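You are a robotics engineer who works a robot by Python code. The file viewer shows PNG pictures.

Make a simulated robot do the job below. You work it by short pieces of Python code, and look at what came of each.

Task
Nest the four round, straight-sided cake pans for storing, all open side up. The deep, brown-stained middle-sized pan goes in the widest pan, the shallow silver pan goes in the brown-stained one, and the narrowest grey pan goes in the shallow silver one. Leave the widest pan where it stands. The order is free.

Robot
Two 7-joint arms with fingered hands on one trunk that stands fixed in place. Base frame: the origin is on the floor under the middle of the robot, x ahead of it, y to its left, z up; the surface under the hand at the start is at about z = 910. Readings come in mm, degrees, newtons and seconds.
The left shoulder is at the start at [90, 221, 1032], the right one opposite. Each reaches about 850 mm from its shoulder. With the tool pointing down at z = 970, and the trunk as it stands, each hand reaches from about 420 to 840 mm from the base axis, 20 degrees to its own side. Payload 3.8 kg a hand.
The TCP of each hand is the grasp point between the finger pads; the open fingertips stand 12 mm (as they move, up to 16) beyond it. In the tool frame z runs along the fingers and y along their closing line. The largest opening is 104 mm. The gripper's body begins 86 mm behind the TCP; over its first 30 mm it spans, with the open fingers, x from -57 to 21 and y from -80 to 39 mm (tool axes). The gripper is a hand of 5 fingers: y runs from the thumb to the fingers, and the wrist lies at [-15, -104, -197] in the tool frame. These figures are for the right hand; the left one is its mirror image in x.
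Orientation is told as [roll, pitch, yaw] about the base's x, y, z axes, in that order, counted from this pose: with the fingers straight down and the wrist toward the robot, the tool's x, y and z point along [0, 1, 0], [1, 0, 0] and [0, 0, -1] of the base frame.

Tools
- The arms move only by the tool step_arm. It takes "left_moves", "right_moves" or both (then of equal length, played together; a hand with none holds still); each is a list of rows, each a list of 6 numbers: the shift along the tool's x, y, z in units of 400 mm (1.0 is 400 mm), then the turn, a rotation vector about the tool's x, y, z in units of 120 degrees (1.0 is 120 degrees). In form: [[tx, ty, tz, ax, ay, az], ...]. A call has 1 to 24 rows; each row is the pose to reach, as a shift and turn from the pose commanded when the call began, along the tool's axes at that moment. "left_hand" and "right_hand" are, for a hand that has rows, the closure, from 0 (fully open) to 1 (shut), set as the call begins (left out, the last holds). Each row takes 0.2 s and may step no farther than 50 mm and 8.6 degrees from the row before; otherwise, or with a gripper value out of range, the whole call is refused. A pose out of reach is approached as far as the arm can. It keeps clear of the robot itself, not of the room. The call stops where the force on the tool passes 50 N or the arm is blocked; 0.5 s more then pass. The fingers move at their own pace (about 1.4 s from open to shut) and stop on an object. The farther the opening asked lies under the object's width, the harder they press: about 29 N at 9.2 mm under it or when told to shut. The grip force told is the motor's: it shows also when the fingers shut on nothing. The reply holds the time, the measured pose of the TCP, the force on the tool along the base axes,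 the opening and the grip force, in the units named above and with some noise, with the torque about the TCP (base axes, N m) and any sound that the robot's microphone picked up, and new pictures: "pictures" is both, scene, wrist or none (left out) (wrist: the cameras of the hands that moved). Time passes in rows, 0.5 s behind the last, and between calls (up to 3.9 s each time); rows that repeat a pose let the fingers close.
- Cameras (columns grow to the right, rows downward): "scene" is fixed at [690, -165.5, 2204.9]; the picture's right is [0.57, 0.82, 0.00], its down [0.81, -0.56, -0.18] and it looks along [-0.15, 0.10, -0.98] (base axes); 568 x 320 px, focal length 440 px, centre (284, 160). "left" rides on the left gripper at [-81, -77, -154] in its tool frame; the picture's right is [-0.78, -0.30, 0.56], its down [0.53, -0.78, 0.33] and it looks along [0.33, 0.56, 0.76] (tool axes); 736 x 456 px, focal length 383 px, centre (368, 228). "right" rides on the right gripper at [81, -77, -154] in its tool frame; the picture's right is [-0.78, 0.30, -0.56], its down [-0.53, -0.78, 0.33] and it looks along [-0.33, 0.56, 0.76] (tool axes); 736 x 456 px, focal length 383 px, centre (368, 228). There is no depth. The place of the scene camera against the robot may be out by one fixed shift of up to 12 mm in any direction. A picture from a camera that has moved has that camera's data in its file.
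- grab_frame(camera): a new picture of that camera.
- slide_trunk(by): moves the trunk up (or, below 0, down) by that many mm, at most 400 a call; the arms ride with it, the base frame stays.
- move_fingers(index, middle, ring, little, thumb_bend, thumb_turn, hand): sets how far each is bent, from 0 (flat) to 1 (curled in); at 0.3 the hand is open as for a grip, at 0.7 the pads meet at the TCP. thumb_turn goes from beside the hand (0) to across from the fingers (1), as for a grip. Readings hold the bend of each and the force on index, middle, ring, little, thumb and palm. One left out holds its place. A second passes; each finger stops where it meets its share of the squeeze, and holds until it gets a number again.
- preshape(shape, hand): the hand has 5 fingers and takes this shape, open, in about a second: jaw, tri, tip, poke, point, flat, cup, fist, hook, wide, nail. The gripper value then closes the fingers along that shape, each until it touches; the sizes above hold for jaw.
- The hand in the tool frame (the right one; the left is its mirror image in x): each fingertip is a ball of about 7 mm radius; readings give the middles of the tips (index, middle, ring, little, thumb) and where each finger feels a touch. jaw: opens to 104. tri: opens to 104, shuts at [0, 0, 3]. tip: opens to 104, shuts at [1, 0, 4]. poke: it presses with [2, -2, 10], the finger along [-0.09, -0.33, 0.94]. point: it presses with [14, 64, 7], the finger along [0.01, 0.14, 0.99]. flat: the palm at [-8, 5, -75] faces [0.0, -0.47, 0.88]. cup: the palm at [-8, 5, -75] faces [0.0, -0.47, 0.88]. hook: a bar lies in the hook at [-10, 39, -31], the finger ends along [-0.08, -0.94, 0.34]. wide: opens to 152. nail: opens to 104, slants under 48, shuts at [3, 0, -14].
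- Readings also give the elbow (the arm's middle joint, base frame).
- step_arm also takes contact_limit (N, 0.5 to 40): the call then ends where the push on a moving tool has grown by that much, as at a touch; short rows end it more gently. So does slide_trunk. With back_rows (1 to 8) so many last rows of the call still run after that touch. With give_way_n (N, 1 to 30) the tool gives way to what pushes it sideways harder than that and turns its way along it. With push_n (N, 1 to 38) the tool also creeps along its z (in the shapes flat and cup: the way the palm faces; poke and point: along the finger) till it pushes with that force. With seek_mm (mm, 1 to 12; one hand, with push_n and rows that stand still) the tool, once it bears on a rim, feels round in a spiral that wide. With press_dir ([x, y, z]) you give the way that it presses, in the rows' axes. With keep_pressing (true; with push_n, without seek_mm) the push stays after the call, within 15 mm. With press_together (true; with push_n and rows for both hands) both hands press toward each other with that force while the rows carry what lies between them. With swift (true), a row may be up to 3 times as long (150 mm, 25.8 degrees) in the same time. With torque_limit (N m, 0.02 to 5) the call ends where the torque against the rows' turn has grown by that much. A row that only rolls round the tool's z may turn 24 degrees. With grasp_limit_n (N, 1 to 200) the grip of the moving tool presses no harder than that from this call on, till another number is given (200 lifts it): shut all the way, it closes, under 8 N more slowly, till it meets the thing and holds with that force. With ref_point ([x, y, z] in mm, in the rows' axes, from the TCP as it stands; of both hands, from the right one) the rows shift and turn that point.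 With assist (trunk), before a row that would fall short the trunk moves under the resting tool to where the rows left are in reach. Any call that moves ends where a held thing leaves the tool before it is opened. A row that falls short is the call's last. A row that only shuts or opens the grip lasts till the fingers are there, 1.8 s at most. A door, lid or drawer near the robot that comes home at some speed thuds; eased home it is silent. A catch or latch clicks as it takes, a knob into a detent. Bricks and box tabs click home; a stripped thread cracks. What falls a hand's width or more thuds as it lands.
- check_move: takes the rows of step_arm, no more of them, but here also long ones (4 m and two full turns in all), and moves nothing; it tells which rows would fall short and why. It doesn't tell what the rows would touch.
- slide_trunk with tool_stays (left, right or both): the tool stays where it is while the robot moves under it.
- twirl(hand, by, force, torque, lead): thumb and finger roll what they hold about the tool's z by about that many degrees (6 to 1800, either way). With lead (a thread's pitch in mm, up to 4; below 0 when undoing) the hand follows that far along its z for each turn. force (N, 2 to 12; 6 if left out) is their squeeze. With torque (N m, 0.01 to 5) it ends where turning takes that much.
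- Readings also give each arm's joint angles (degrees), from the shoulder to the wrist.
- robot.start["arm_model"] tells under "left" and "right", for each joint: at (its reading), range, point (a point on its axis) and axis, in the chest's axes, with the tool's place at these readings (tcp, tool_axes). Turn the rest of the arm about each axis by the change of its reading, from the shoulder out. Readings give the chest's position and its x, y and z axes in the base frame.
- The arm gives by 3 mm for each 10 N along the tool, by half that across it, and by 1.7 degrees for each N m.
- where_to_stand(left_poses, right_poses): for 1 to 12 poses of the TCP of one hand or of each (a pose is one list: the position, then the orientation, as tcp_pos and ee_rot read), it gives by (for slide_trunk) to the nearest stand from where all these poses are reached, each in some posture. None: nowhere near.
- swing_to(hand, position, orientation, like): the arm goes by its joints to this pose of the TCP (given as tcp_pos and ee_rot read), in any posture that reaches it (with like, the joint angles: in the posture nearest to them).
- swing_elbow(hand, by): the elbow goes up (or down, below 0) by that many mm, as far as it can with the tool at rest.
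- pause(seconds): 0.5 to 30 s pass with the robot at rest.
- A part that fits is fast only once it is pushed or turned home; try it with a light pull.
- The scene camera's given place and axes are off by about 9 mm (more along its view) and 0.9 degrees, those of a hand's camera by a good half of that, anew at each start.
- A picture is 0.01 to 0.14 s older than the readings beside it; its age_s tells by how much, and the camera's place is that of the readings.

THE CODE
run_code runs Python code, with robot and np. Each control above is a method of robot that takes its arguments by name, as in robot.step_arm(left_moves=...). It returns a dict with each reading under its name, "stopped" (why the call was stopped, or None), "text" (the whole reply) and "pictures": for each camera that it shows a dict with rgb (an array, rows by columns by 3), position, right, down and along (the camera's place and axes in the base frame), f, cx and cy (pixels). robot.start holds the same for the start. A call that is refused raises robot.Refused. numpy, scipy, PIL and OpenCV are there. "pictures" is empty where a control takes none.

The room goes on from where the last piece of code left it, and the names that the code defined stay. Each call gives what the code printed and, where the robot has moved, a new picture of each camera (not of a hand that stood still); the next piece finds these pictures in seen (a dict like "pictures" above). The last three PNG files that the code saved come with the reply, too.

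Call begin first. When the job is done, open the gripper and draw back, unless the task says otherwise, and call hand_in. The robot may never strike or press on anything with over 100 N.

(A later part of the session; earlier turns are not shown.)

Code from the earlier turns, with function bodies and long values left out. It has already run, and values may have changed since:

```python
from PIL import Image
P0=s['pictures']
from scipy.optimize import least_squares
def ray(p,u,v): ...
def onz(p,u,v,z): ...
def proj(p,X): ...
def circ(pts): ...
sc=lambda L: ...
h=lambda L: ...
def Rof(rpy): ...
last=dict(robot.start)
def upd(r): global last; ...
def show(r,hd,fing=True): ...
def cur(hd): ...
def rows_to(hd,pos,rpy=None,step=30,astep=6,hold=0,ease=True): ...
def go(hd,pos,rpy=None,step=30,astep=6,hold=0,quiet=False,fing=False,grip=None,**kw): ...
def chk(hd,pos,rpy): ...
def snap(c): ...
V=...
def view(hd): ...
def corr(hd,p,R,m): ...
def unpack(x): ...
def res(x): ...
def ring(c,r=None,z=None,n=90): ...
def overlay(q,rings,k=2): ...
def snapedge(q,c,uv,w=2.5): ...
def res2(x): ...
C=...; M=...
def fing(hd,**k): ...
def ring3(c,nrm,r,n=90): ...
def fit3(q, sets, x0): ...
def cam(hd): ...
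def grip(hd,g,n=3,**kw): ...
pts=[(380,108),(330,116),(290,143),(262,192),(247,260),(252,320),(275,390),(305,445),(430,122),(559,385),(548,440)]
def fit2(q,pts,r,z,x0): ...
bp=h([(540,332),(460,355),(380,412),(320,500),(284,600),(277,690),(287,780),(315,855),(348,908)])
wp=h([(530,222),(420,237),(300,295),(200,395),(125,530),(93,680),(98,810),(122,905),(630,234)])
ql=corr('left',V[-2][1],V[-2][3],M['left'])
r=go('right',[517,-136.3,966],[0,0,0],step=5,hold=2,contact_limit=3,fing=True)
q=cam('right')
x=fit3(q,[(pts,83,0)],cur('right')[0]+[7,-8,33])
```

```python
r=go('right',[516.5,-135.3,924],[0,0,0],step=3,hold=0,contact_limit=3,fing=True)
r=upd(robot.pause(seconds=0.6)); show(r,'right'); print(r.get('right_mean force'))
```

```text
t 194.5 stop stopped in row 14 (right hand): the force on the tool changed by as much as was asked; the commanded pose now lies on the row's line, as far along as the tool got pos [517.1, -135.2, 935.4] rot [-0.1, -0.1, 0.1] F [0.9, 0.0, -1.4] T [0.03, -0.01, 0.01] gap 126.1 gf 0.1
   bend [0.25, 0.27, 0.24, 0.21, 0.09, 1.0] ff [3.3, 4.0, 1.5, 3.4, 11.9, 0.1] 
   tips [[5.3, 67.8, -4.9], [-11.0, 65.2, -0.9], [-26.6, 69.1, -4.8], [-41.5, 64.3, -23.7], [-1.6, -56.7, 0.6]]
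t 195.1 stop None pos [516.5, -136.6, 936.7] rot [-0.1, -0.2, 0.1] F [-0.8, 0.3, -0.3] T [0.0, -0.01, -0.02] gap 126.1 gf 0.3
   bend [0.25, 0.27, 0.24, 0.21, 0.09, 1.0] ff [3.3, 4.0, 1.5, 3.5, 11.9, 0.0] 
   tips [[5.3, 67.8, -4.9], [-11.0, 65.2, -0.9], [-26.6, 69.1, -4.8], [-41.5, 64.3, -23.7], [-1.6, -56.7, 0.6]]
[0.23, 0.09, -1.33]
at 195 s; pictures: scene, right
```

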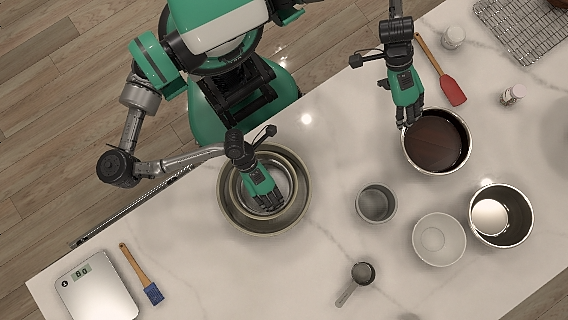

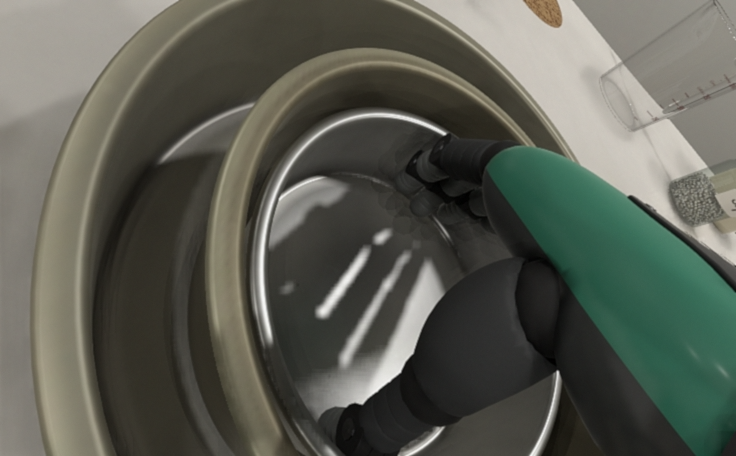

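```python
r=go('right',[516.5,-136,932.5],[0,0,0],step=1,hold=3,fing=True); print(r.get('right_mean force'))
if r.get('right_mean force',[0,0,-1])[2]>-0.3:
    for g in (0.22,0.28,0.36): r=grip('right',g)
    r=go('right',[517,-137,1030],[0,0,0],step=8,hold=1,fing=True)
    r=go('right',[560,-230,1130],[0,0,10],step=25,hold=2)
    p=view('right'); q=corr('right',p,cur('right')[1],M['right'])
    overlay(q,[ring(np.array([524,-146.5,987,97.8])),ring(np.array([523.5,-146.5,965,83])),ring(C['wide'])]).save('a.png')
```

```text
t 197.1 stop None pos [515.2, -133.8, 934.1] rot [-0.2, 0.0, -0.2] F [0.3, -0.6, 5.4] T [-0.01, 0.11, -0.02] gap 126.1 gf 0.7
   bend [0.25, 0.27, 0.23, 0.21, 0.09, 1.0] ff [3.8, 4.5, 1.4, 4.0, 13.9, 0.0] 
   tips [[6.0, 69.3, -4.9], [-12.1, 66.1, -1.3], [-26.6, 69.1, -4.8], [-41.6, 64.4, -24.8], [-1.6, -56.7, 0.6]]
[0.27, 0.36, 5.01]
grip 0.22
t 198.3 stop stopped in row 3 (right hand): the held thing left the tool; the commanded pose is now the measured one pos [516.0, -134.9, 933.7] rot [-0.1, 0.6, -0.2] F [0.4, -0.2, 0.0] T [-0.01, -0.01, 0.02] gap 102.5 gf 14.4
   bend [0.3, 0.29, 0.26, 0.21, 0.36, 0.98] ff [0.1, 0.1, 0.0, 0.0, 0.1, 0.1] 
   tips [[5.9, 62.9, -1.9], [-11.2, 62.1, 0.8], [-26.8, 66.9, -4.1], [-42.8, 63.8, -24.0], [-0.4, -43.7, 3.3]]
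[]
grip 0.28
t 199.6 stop stopped in row 3 (right hand): the held thing left the tool; the commanded pose is now the measured one pos [516.5, -135.0, 933.6] rot [-0.2, 0.3, -0.1] F [-0.2, -0.8, 0.7] T [-0.02, -0.09, -0.04] gap 108.7 gf 0.0
   bend [0.3, 0.29, 0.29, 0.3, 0.38, 0.99] ff [0.1, 1.9, 0.0, 0.0, 2.1, 0.1] 
   tips [[5.8, 61.0, 1.3], [-10.9, 59.9, 2.8], [-27.8, 62.2, -0.7], [-42.9, 57.0, -18.7], [-0.8, -62.0, -0.6]]
['right_touch: [-, [-11.3, 74.1, -13.5], -, -, [4.0, -69.7, 1.7]]']
grip 0.36
t 200.7 stop None pos [515.6, -134.7, 934.8] rot [-0.2, 0.2, -0.1] F [1.4, -0.6, 1.4] T [-0.03, -0.17, 0.0] gap 97.9 gf 0.1
   bend [0.33, 0.32, 0.32, 0.33, 0.21, 1.0] ff [0.0, 2.2, 0.0, 0.0, 0.0, 0.0] 
   tips [[5.4, 52.2, 5.5], [-10.9, 56.2, 4.1], [-27.0, 56.6, 0.4], [-43.0, 53.8, -17.8], [0.4, -56.9, 2.7]]
['right_touch: [-, [-9.1, 58.9, 12.2], -, -, -]']
t 203.9 stop None pos [517.8, -135.9, 1029.4] rot [-0.1, 0.4, -0.1] F [0.1, 0.9, 0.1] T [-0.01, 0.01, 0.01] gap 96.9 gf 0.1
   bend [0.32, 0.33, 0.32, 0.33, 0.33, 0.97] ff [0.0, 0.0, 0.0, 0.0, 0.1, 0.0] 
   tips [[5.2, 54.6, 4.1], [-11.1, 56.2, 4.0], [-27.0, 56.6, 0.4], [-43.0, 53.8, -17.8], [0.3, -56.6, 2.8]]
t 206.0 stop None pos [559.5, -231.8, 1128.6] rot [0.2, -0.1, 9.9] F [0.3, -0.4, -0.3] T [0.01, -0.03, 0.02] gap 96.9 gf 0.0
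at 206 s; pictures: scene, right, a.png
```

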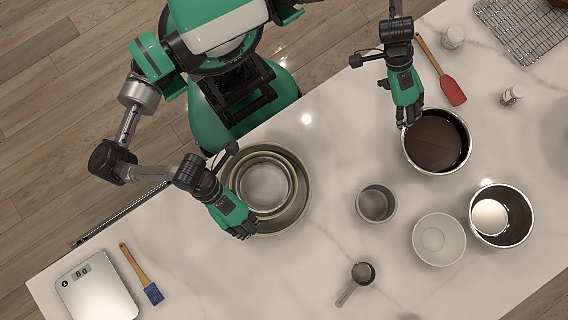

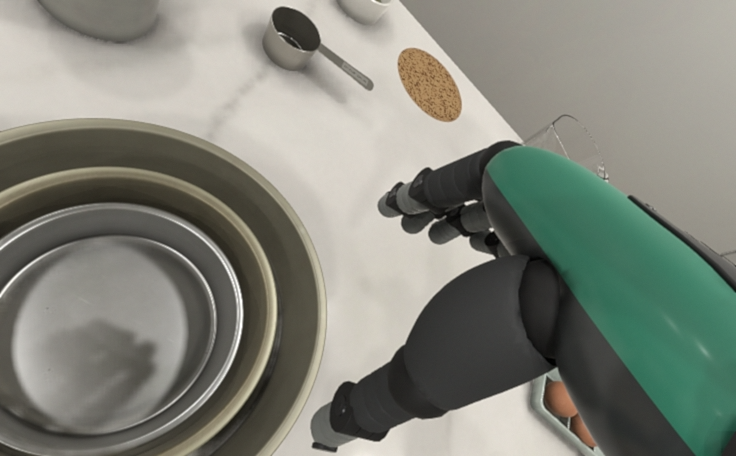

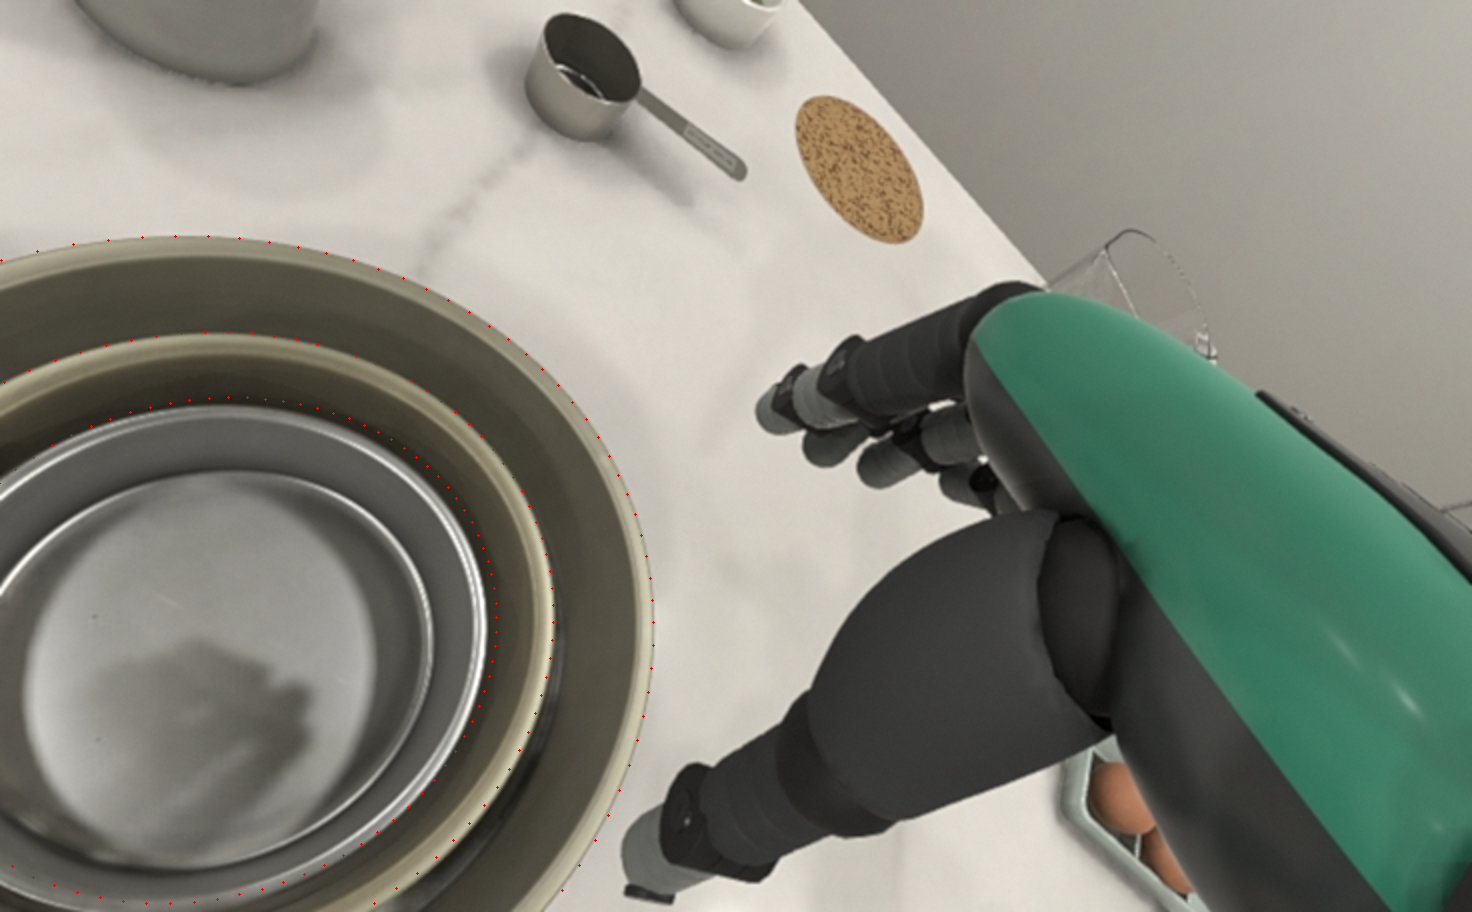

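```python
sp=h([(230,405),(100,430),(0,480),(340,425),(440,500),(487,620),(460,745),(380,840),(270,897)])
for z in (963,966): cs2=fit2(q,sp,83,z,[521,-146])
print('bowl',onz(P0['scene'],*sc([(1197,747)])[0],975)+[-9,-17,0], 'r',137/5*1230/440)
go('right',[540,-430,1170],[0,0,-10],hold=1)
r=upd(robot.step_arm(left_moves=[[0]*6]*2,left_hand=0.06))
go('left',[680,110,1100],[0,0,0],step=25,hold=1)
go('left',[744,84,1035],[0,0,0],step=15,hold=2,fing=True)
p=view('left'); q=corr('left',p,cur('left')[1],M['left'])
overlay(q,[ring(C['grey'])]).save('a.png')
```

```text
fit 963 [ 519.1 -146.4] [ 0.9 -0.2  0.7  1.1 -0.7 -0.4  1.1  1.3  0.1]
fit 966 [ 518.  -146.4] [ 0.4 -1.  -0.3  0.8 -0.9 -0.8  0.4  0.4 -1. ]
bowl [923.41060043 168.82446951 975.        ] r 76.59545454545454
t 208.5 stop None pos [537.4, -429.8, 1169.3] rot [0.2, -0.2, -9.7] F [1.3, 0.7, 0.3] T [-0.01, -0.01, 0.0] gap 96.9 gf 0.0
t 212.2 stop None pos [679.0, 109.0, 1098.5] rot [0.0, -0.3, 0.2] F [0.2, -0.1, 0.4] T [0.01, 0.0, 0.0] gap 142.7 gf 0.1
t 214.5 stop None pos [740.9, 84.9, 1037.2] rot [-0.1, 0.2, 0.0] F [-0.4, -0.7, 0.7] T [0.03, -0.01, 0.02] gap 142.7 gf 0.0
   bend [0.18, 0.19, 0.16, 0.04, 0.0, 1.0] ff [0.0, 0.1, 0.0, 0.0, 0.1, 0.0] 
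   tips [[-6.0, 77.9, -10.8], [11.5, 78.5, -9.0], [29.3, 78.9, -13.0], [44.9, 74.5, -33.8], [0.0, -78.6, -10.0]]
at 214 s; pictures: scene, right, left, a.png
```

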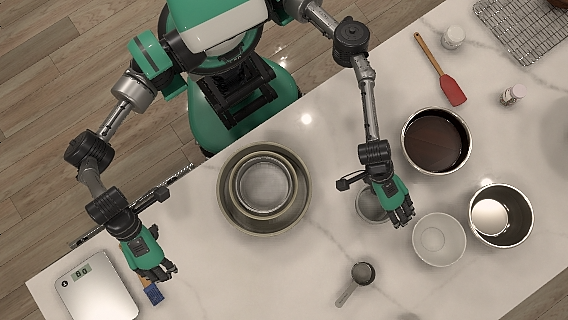

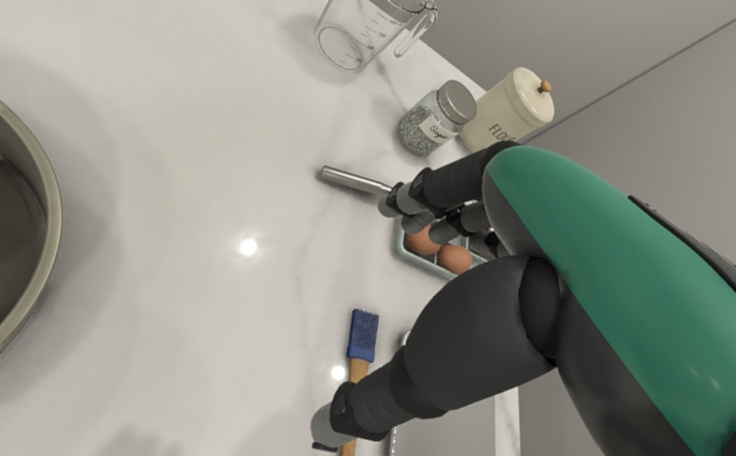

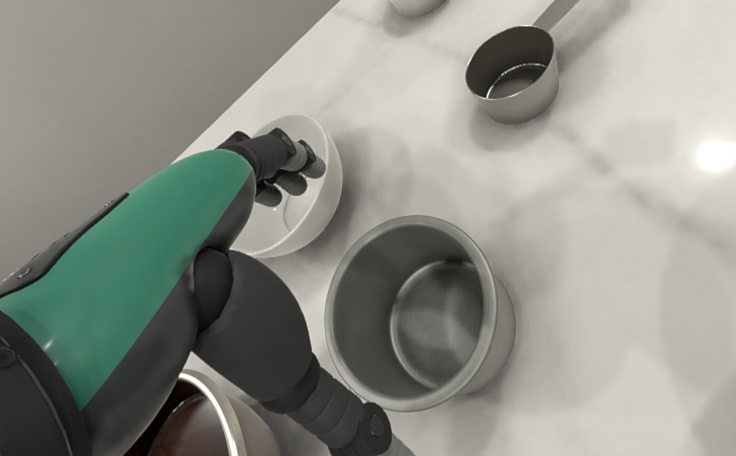

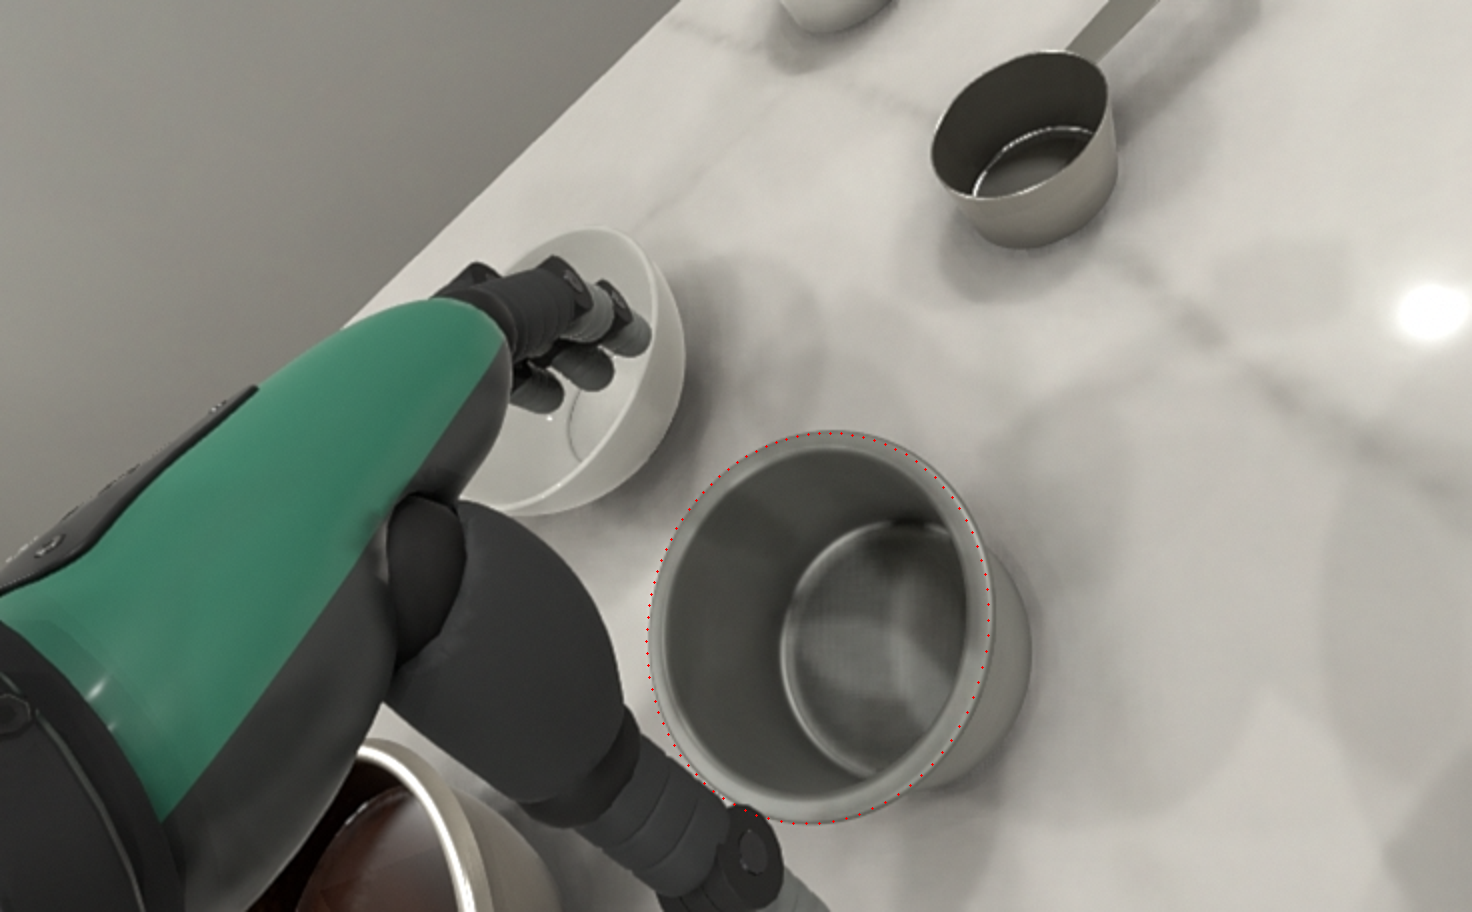

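```python
r=go('left',[744.5,82,1010],[0,0,0],step=10,hold=1)
r=go('left',[744.5,82,972],[0,0,0],step=6,hold=2,contact_limit=4,fing=True)
print(last['left_elbow'])
if not r['stopped']:
    r=grip('left',0.45,6,grasp_limit_n=14)
    r=upd(robot.pause(seconds=0.6)); show(r,'left')
```

```text
t 216.2 stop None pos [746.7, 81.5, 1008.9] rot [-0.1, 0.1, 0.0] F [0.1, 0.1, -0.3] T [0.01, -0.01, -0.01] gap 142.8 gf 0.0
t 218.6 stop None pos [743.9, 81.9, 972.2] rot [-0.1, 0.1, 0.0] F [0.4, -1.0, 0.2] T [-0.01, 0.01, -0.01] gap 142.8 gf 0.0
   bend [0.18, 0.19, 0.16, 0.04, 0.0, 1.0] ff [0.0, 0.0, 0.1, 0.0, 0.1, 0.0] 
   tips [[-6.0, 77.9, -10.8], [11.5, 78.5, -9.0], [29.3, 78.9, -13.0], [44.9, 74.5, -33.8], [0.0, -78.6, -10.0]]
[369.5, 270.7, 1107.8]
grip 0.45
t 220.8 stop None pos [743.4, 82.4, 974.1] rot [-0.1, -0.2, 0.1] F [0.0, -1.1, 1.7] T [0.02, -0.1, -0.02] gap 114.7 gf 13.0
   bend [0.27, 0.29, 0.3, 0.3, 0.38, 0.97] ff [12.4, 0.6, 1.7, 0.1, 15.0, 0.0] 
   tips [[-6.3, 65.6, -1.3], [11.0, 62.2, 0.6], [27.1, 59.9, -0.1], [43.8, 57.4, -19.1], [-1.1, -61.8, 0.0]]
['left_touch: [[-5.3, 59.2, -13.2], [11.8, 59.8, -9.8], [26.7, 55.4, -10.5], -, [-0.8, -55.6, -12.5]]']
t 221.4 stop None pos [743.5, 82.5, 974.1] rot [-0.1, -0.2, 0.1] F [0.3, 0.3, 1.9] T [-0.02, -0.1, 0.02] gap 115.1 gf 13.7
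   bend [0.27, 0.29, 0.3, 0.3, 0.38, 0.97] ff [13.4, 1.3, 2.6, 0.0, 17.1, 0.1] 
   tips [[-6.3, 65.6, -1.3], [11.0, 62.2, 0.6], [28.6, 59.2, 0.1], [43.8, 57.4, -19.1], [-1.1, -61.8, 0.0]]
at 221 s; pictures: scene, left
```

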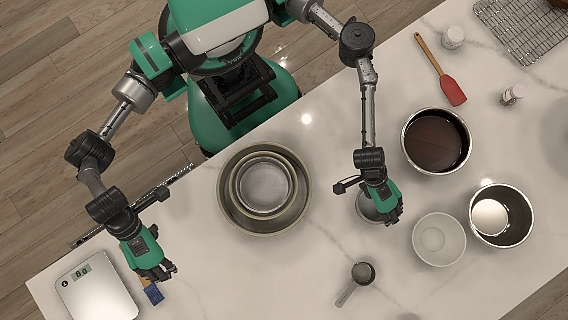

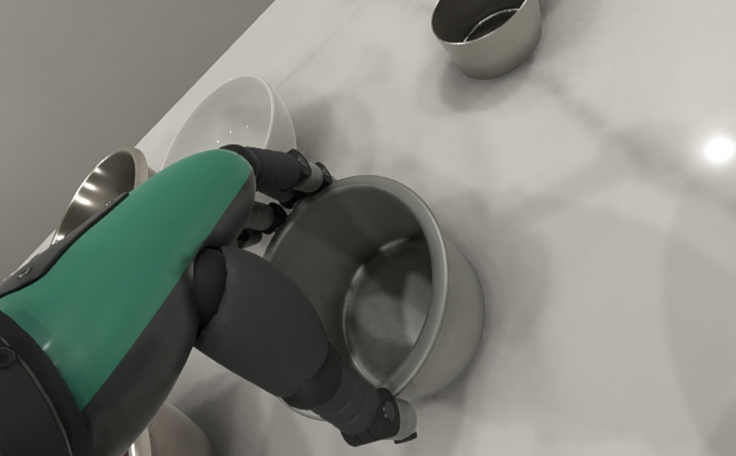

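```python
a=snap('left')['rgb']
p,R=cur('left')
r=go('left',p+[-3,0,22],[0,0,0],step=4,hold=4,fing=True); print(r.get('left_mean force'))
b=snap('left')['rgb']
Image.fromarray(np.hstack([a,b])).save('a.png')
```

```text
t 223.8 stop None pos [741.6, 82.5, 993.8] rot [0.1, 0.1, -0.2] F [0.5, -0.2, -0.7] T [0.0, -0.02, 0.02] gap 114.9 gf 13.4
   bend [0.27, 0.29, 0.3, 0.3, 0.38, 0.97] ff [13.4, 2.2, 2.7, 0.0, 18.1, 0.1] 
   tips [[-7.2, 65.1, -1.5], [10.9, 60.6, 0.6], [28.6, 59.2, 0.1], [43.8, 57.4, -19.1], [-0.6, -62.0, -0.3]]
[-0.02, 0.14, -1.51]
at 224 s; pictures: scene, left, a.png
```

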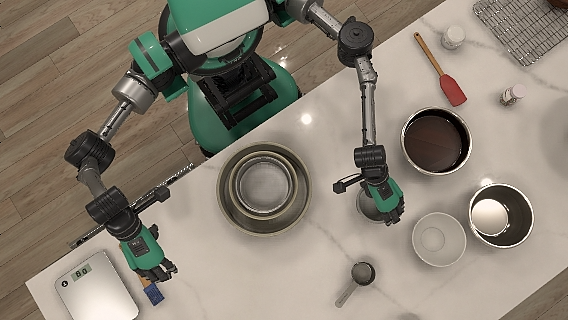

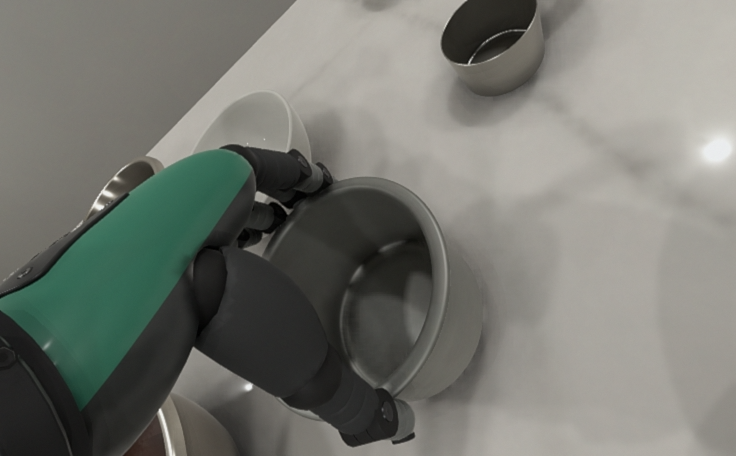

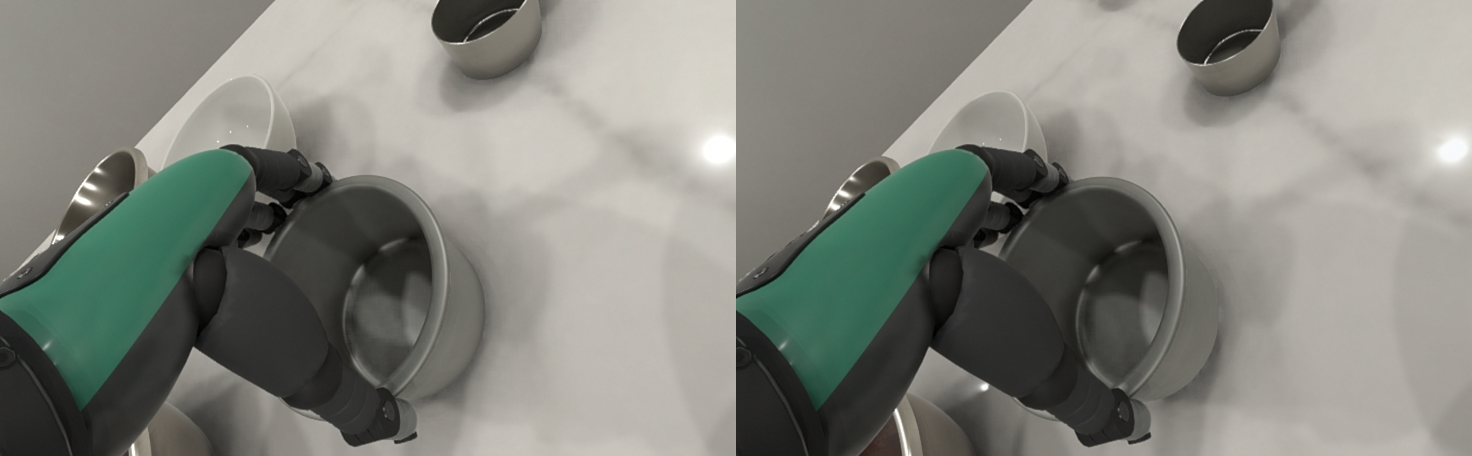

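```python
r=go('left',[680,82,1088],[0,0,0],step=12,hold=1,fing=True)
assert not r['stopped'] and r['left_finger forces'][4]>8 and r['left_tcp_pos'][2]>1080
r=go('left',[519,-150,1088],[0,0,0],step=15,hold=3,fing=True)
q=cam('left')
gp=[(365,177),(400,184),(430,208),(445,250),(448,290),(438,335),(418,375),(340,182),(272,243)]
x=fit3(q,[(gp,59,0)],cur('left')[0]+[0,4,13]); print(x[:3]-cur('left')[0])
overlay(q,[ring3(x[:3],np.r_[x[3:],1],59),ring(np.array([524,-146.5,987,97.8])),ring(np.array([519,-146.4,965,83]))]).save('a.png')
```

```text
t 226.5 stop None pos [681.6, 81.0, 1089.5] rot [0.1, 0.0, -0.2] F [-0.4, -0.7, -1.5] T [-0.06, 0.0, 0.0] gap 114.4 gf 13.7
   bend [0.27, 0.29, 0.3, 0.3, 0.38, 0.97] ff [13.5, 1.8, 3.4, 0.0, 18.2, 0.1] 
   tips [[-7.2, 65.1, -1.5], [9.9, 61.8, 2.0], [26.7, 58.9, -0.1], [43.8, 57.4, -19.1], [-0.6, -62.0, -0.3]]
t 231.4 stop None pos [517.8, -151.6, 1084.1] rot [0.1, 0.1, -0.2] F [-0.9, 0.4, -0.4] T [0.01, 0.03, 0.03] gap 115.5 gf 14.0
   bend [0.27, 0.29, 0.3, 0.3, 0.38, 0.97] ff [13.3, 2.0, 2.9, 0.0, 18.1, 0.0] 
   tips [[-6.2, 65.5, -0.3], [10.9, 61.7, 2.2], [27.9, 60.2, 0.5], [43.8, 57.4, -19.1], [-0.2, -60.8, 0.3]]
centre [ 515.5 -149.6 1104. ] tilt deg (normal toward x,y) [3.8 0.9] rms 0.22
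[-2.27606018  2.00769883 19.85295371]
at 231 s; pictures: scene, left, a.png
```

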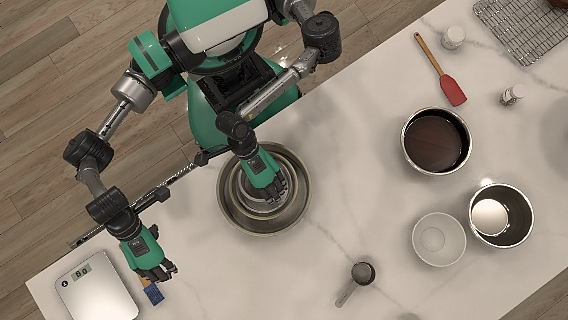

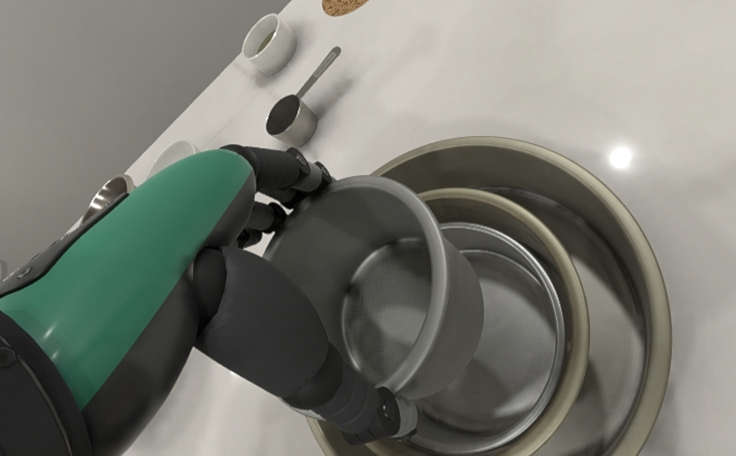

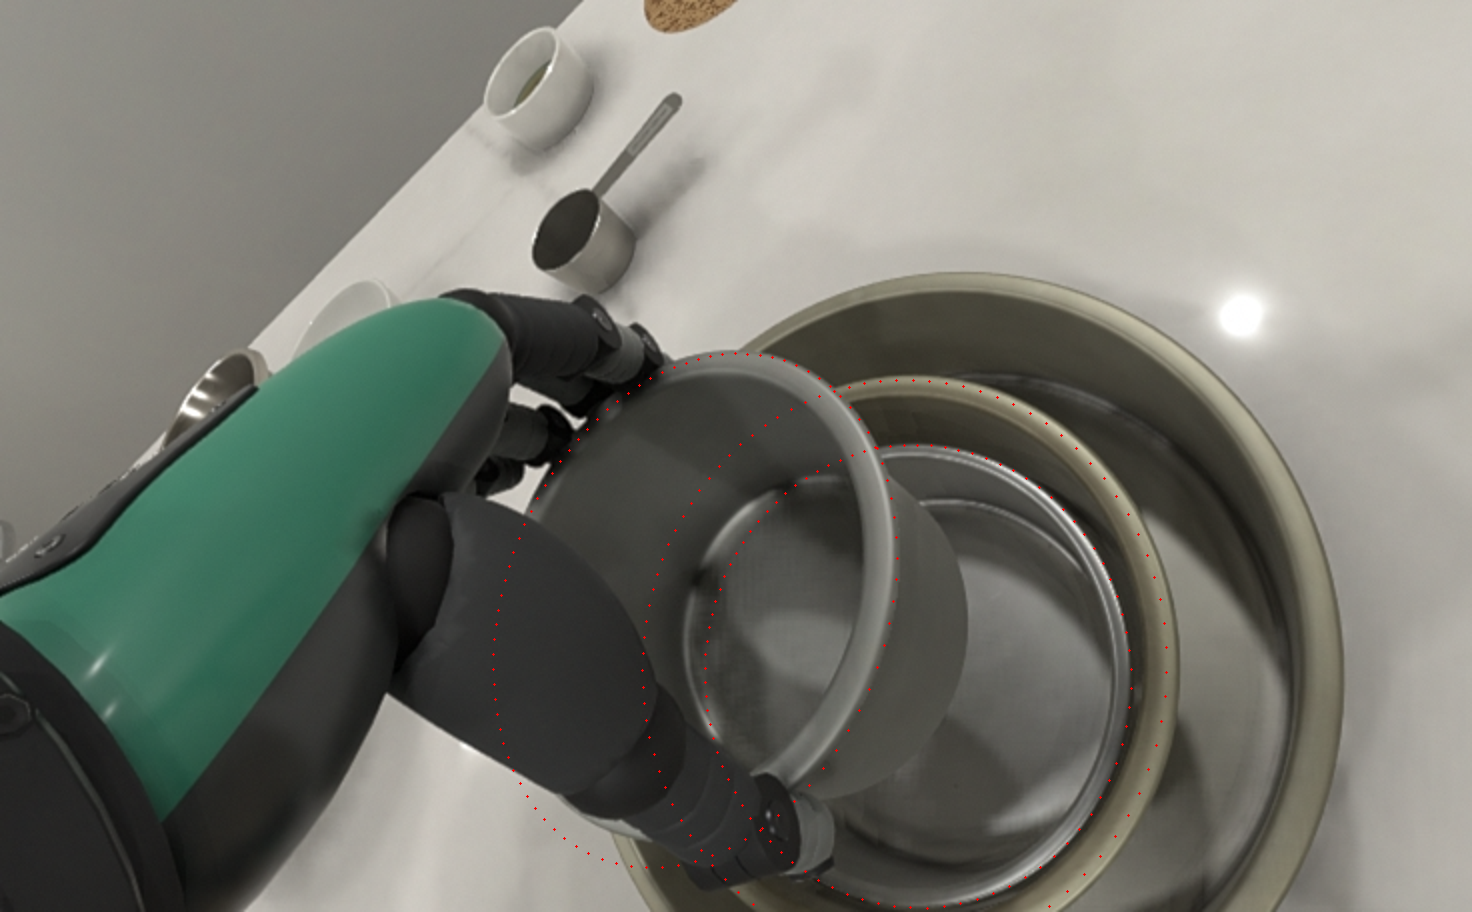

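```python
r=go('left',[520,-150.5,1040],[0,0,0],step=10,hold=2)
r=go('left',[520,-150.5,1000],[0,0,0],step=5,hold=2,contact_limit=3,fing=True)
if not r['stopped']:
    r=go('left',[520,-150.5,972],[0,0,0],step=2,hold=0,contact_limit=3,fing=True)
r=upd(robot.pause(seconds=0.6)); show(r,'left'); print(r.get('left_mean force'))
```

```text
t 233.3 stop None pos [520.4, -148.9, 1042.1] rot [0.0, 0.0, 0.3] F [0.8, 0.1, -1.3] T [0.0, -0.01, -0.02] gap 115.1 gf 13.6
t 236.1 stop None pos [520.2, -149.8, 1000.4] rot [0.0, 0.0, 0.3] F [0.0, 0.9, -2.0] T [0.02, 0.0, 0.0] gap 115.1 gf 13.8
   bend [0.28, 0.29, 0.3, 0.3, 0.38, 0.97] ff [12.8, 1.9, 3.1, 0.1, 17.6, 0.0] 
   tips [[-5.8, 65.1, -0.5], [10.9, 61.7, 2.2], [28.3, 59.5, 0.1], [43.8, 57.4, -19.1], [-0.1, -61.0, -0.2]]
t 239.0 stop stopped in row 12 (left hand): the force on the tool changed by as much as was asked; the commanded pose now lies on the row's line, as far along as the tool got pos [520.4, -152.5, 985.2] rot [0.0, -0.2, -0.1] F [-0.1, 0.2, 0.4] T [0.03, 0.03, 0.02] gap 115.1 gf 14.2
   bend [0.28, 0.29, 0.3, 0.3, 0.38, 0.97] ff [12.9, 2.2, 3.4, 0.0, 17.8, 0.0] 
   tips [[-5.8, 65.1, -0.5], [10.9, 61.7, 2.2], [27.7, 59.4, -0.4], [43.8, 57.4, -19.1], [1.4, -60.9, -0.5]]
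t 239.6 stop None pos [520.4, -152.5, 985.2] rot [0.0, -0.2, -0.1] F [-0.7, 0.4, -0.6] T [-0.01, 0.01, -0.02] gap 115.1 gf 13.7
   bend [0.28, 0.29, 0.3, 0.3, 0.38, 0.97] ff [12.9, 2.1, 3.3, 0.1, 17.8, 0.0] 
   tips [[-5.8, 65.1, -0.5], [10.9, 61.7, 2.2], [27.7, 59.4, -0.4], [43.8, 57.4, -19.1], [0.7, -61.3, 0.6]]
[-0.15, 0.3, -0.41]
at 240 s; pictures: scene, left
```

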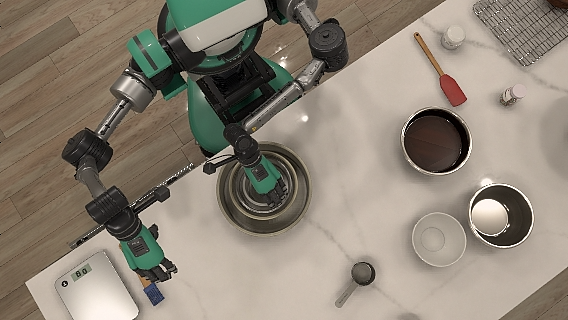

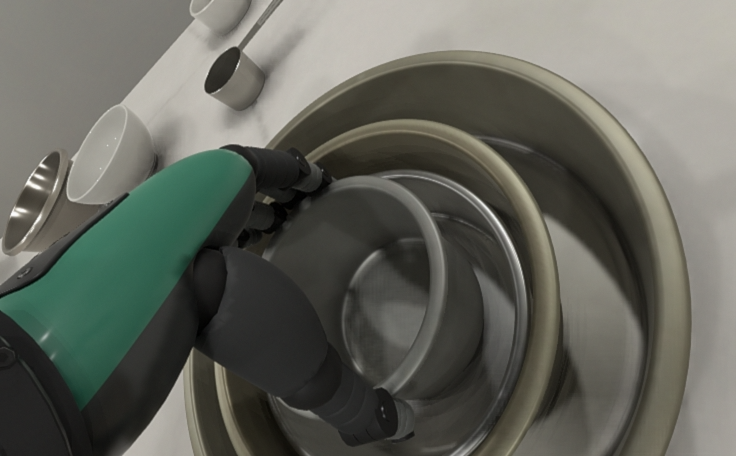

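```python
r=go('left',[520.4,-152,984],[0,0,0],step=1,hold=2); print(r.get('left_mean force'))
r=grip('left',0.14,6)
p,R=cur('left')
r=go('left',p+[0,0,30],[0,0,0],step=5,hold=1,contact_limit=4,fing=True)
if not r['stopped']:
    go('left',[522,-150,1100],[0,0,0],step=20)
    go('left',[560,-70,1130],[0,0,-20],step=25,hold=2)
    p=view('left'); q=corr('left',p,cur('left')[1],M['left'])
    overlay(q,[ring(C['wide']),ring(np.array([523,-149,989,97.8])),ring(np.array([520,-146.5,967,83])),ring(np.array([521,-149,996,59]))]).save('a.png')
```

```text
t 240.7 stop None pos [519.4, -151.1, 985.6] rot [-0.1, -0.2, -0.1] F [0.5, -1.0, 3.5] T [-0.01, 0.16, 0.01] gap 113.6 gf 13.9
[0.86, -0.79, 3.77]
grip 0.14
t 243.8 stop None pos [519.1, -151.6, 986.0] rot [0.0, 0.0, 0.0] F [0.0, -0.2, 0.2] T [0.02, -0.02, 0.03] gap 130.6 gf 0.0
   bend [0.22, 0.23, 0.21, 0.14, 0.0, 1.0] ff [0.0, 0.0, 0.0, 0.0, 0.0, 0.0] 
   tips [[-6.0, 72.3, -5.8], [10.4, 71.7, -4.5], [26.2, 73.0, -8.3], [43.2, 68.1, -28.0], [-0.5, -72.8, -6.1]]
[]
t 245.8 stop None pos [520.7, -150.0, 1011.7] rot [0.0, 0.0, 0.0] F [-0.8, 0.4, -0.2] T [0.0, 0.01, -0.02] gap 130.6 gf 0.1
   bend [0.22, 0.23, 0.21, 0.14, 0.0, 1.0] ff [0.1, 0.1, 0.0, 0.1, 0.1, 0.0] 
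   tips [[-6.0, 72.3, -5.8], [10.4, 71.7, -4.5], [26.2, 73.0, -8.3], [43.2, 68.1, -28.0], [-0.5, -72.8, -6.1]]
t 247.9 stop None pos [521.5, -151.1, 1100.9] rot [0.0, 0.0, 0.0] F [-0.1, -0.7, -0.8] T [-0.04, 0.01, -0.01] gap 130.6 gf 0.2
t 249.7 stop None pos [561.1, -69.2, 1132.1] rot [0.2, 0.1, -20.0] F [0.7, 0.9, 0.8] T [0.01, -0.04, -0.02] gap 130.6 gf 0.1
at 250 s; pictures: scene, left, a.png
```

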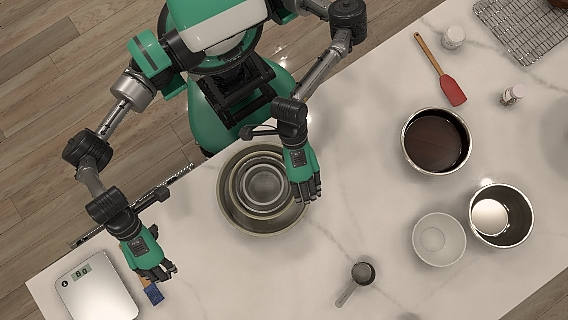

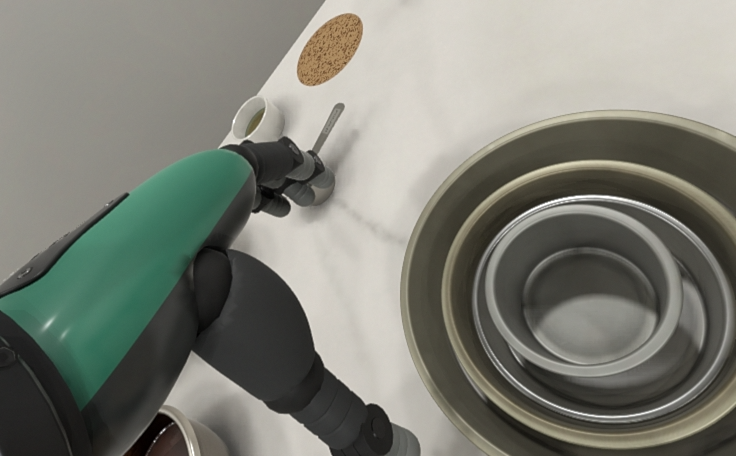

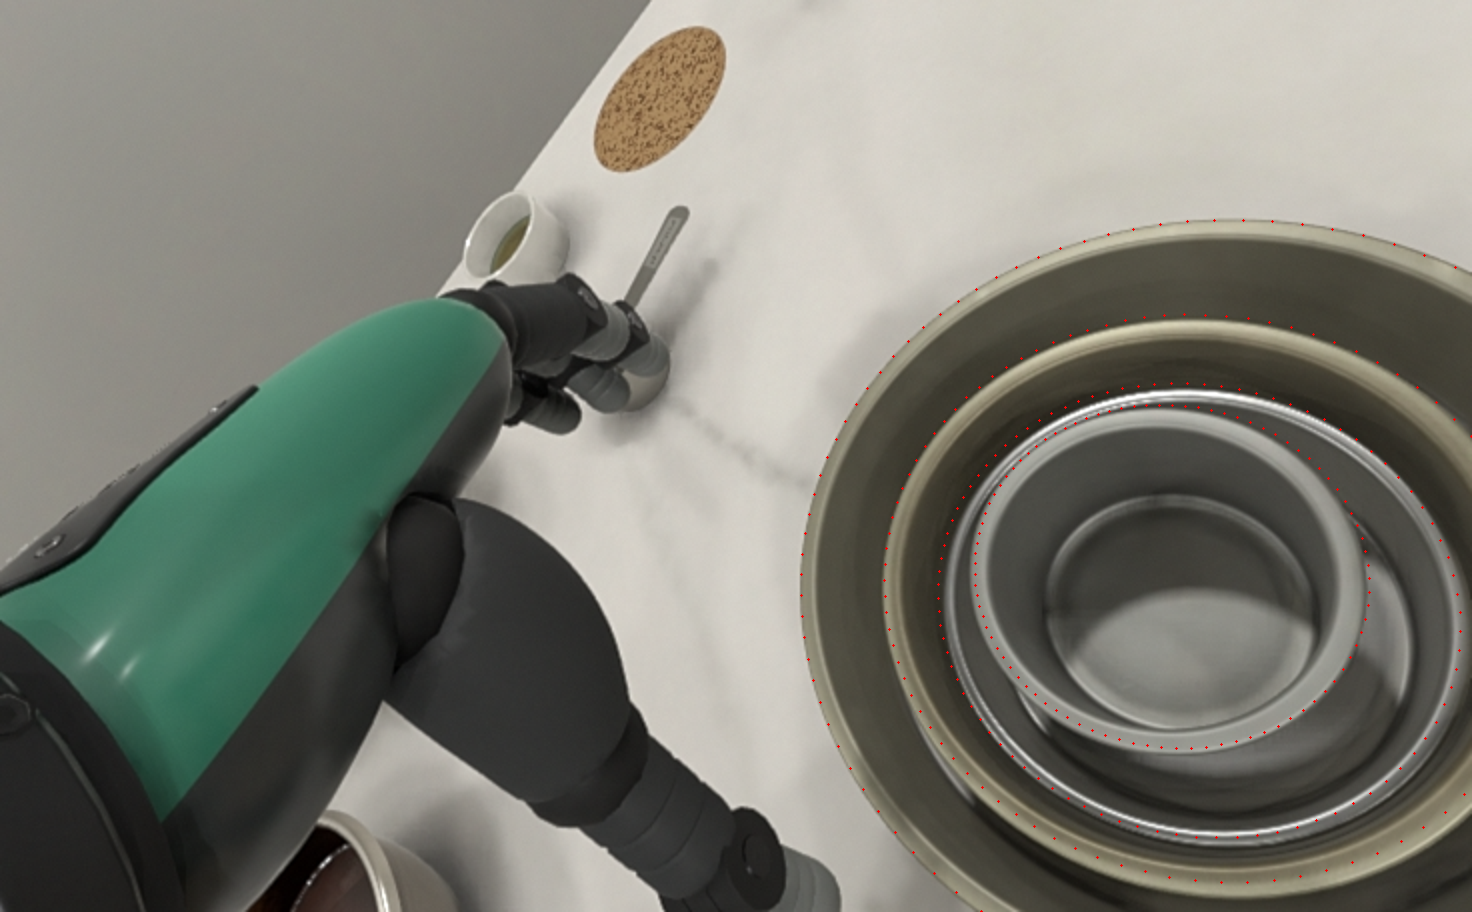

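```python
go('left',[540,235,1165],[0,0,0],step=30,hold=1,grip=0.0)
r=upd(robot.step_arm(right_moves=[[0]*6]*2,right_hand=0.0))
r=upd(robot.pause(seconds=2))
s=snap('scene')
Image.fromarray(np.vstack([P0['scene']['rgb'],s['rgb']])).resize((1136,1280),Image.BICUBIC).save('a.png')
```

```text
t 252.7 stop None pos [539.1, 234.4, 1162.8] rot [-0.5, 0.1, 0.1] F [-0.9, 0.2, 0.8] T [0.01, 0.01, -0.01] gap 151.4 gf 0.0
at 256 s; pictures: scene, right, left, a.png
```

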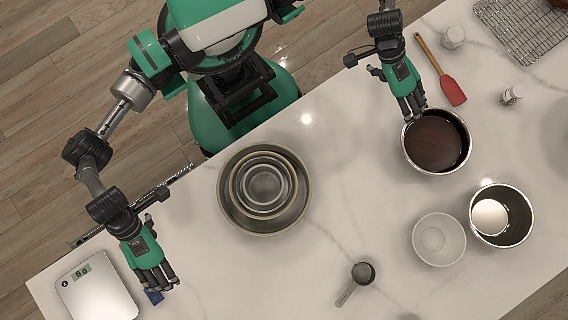

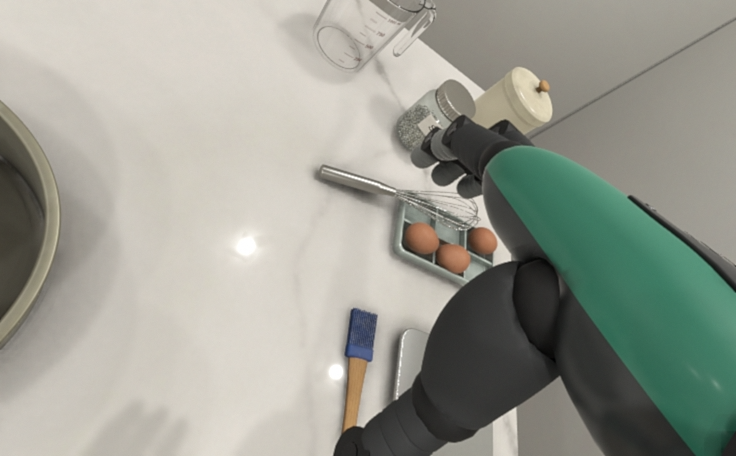

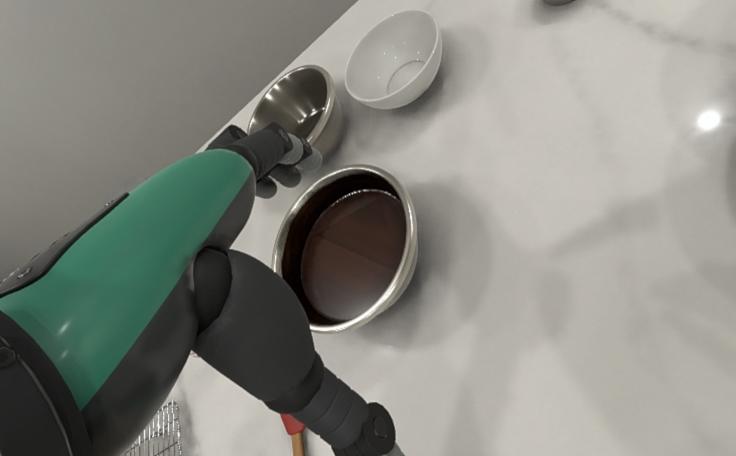

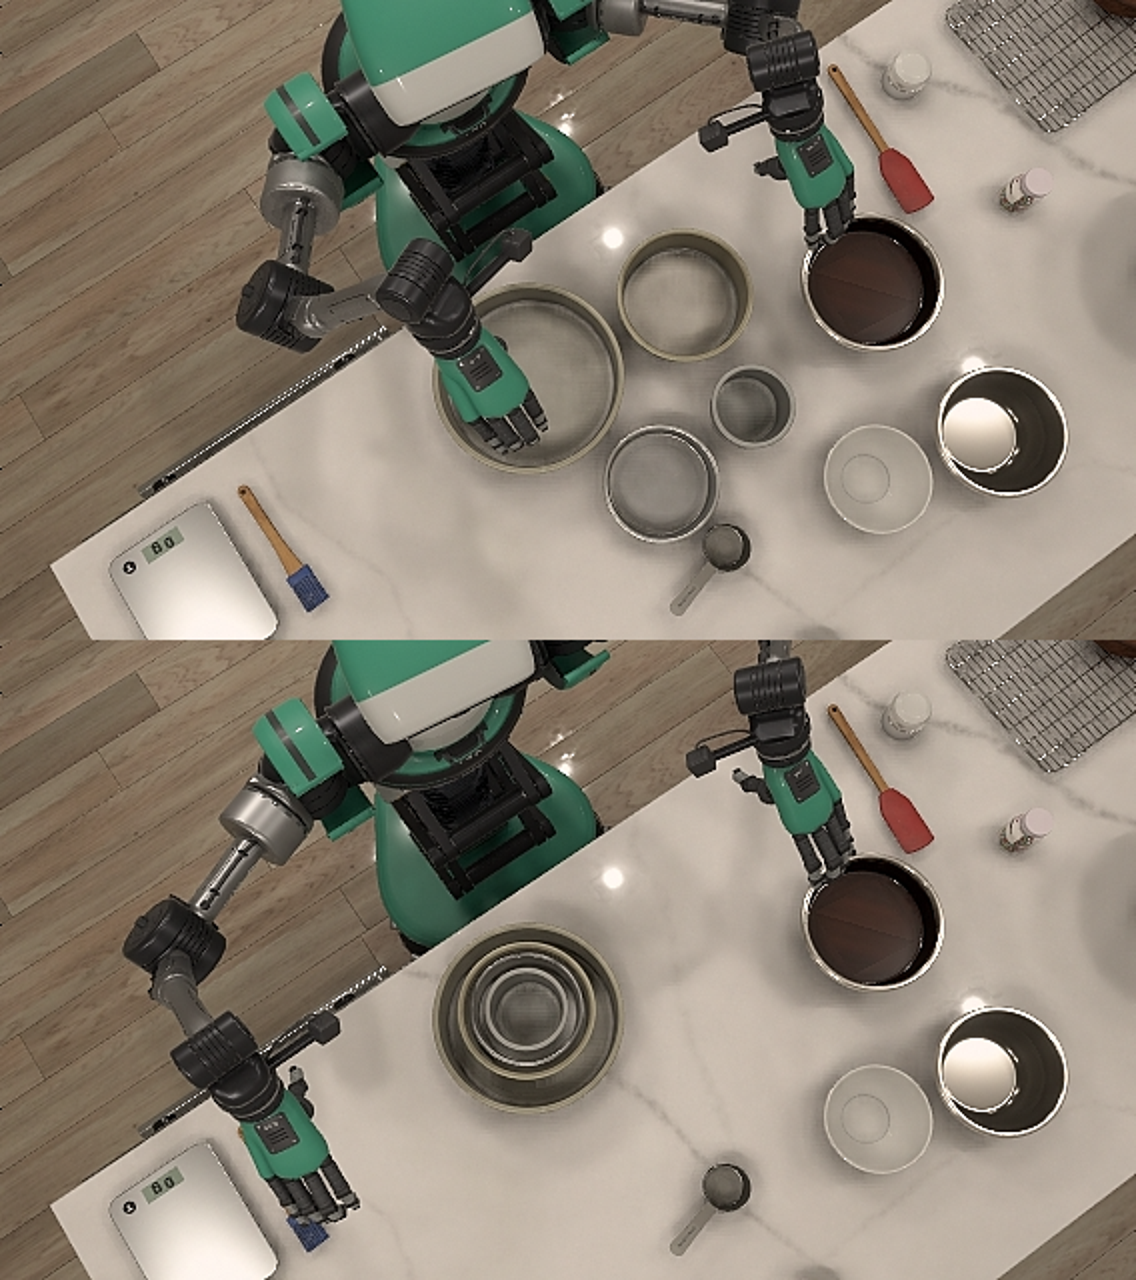

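Request:
hand_in()

```text
Handed in.
```

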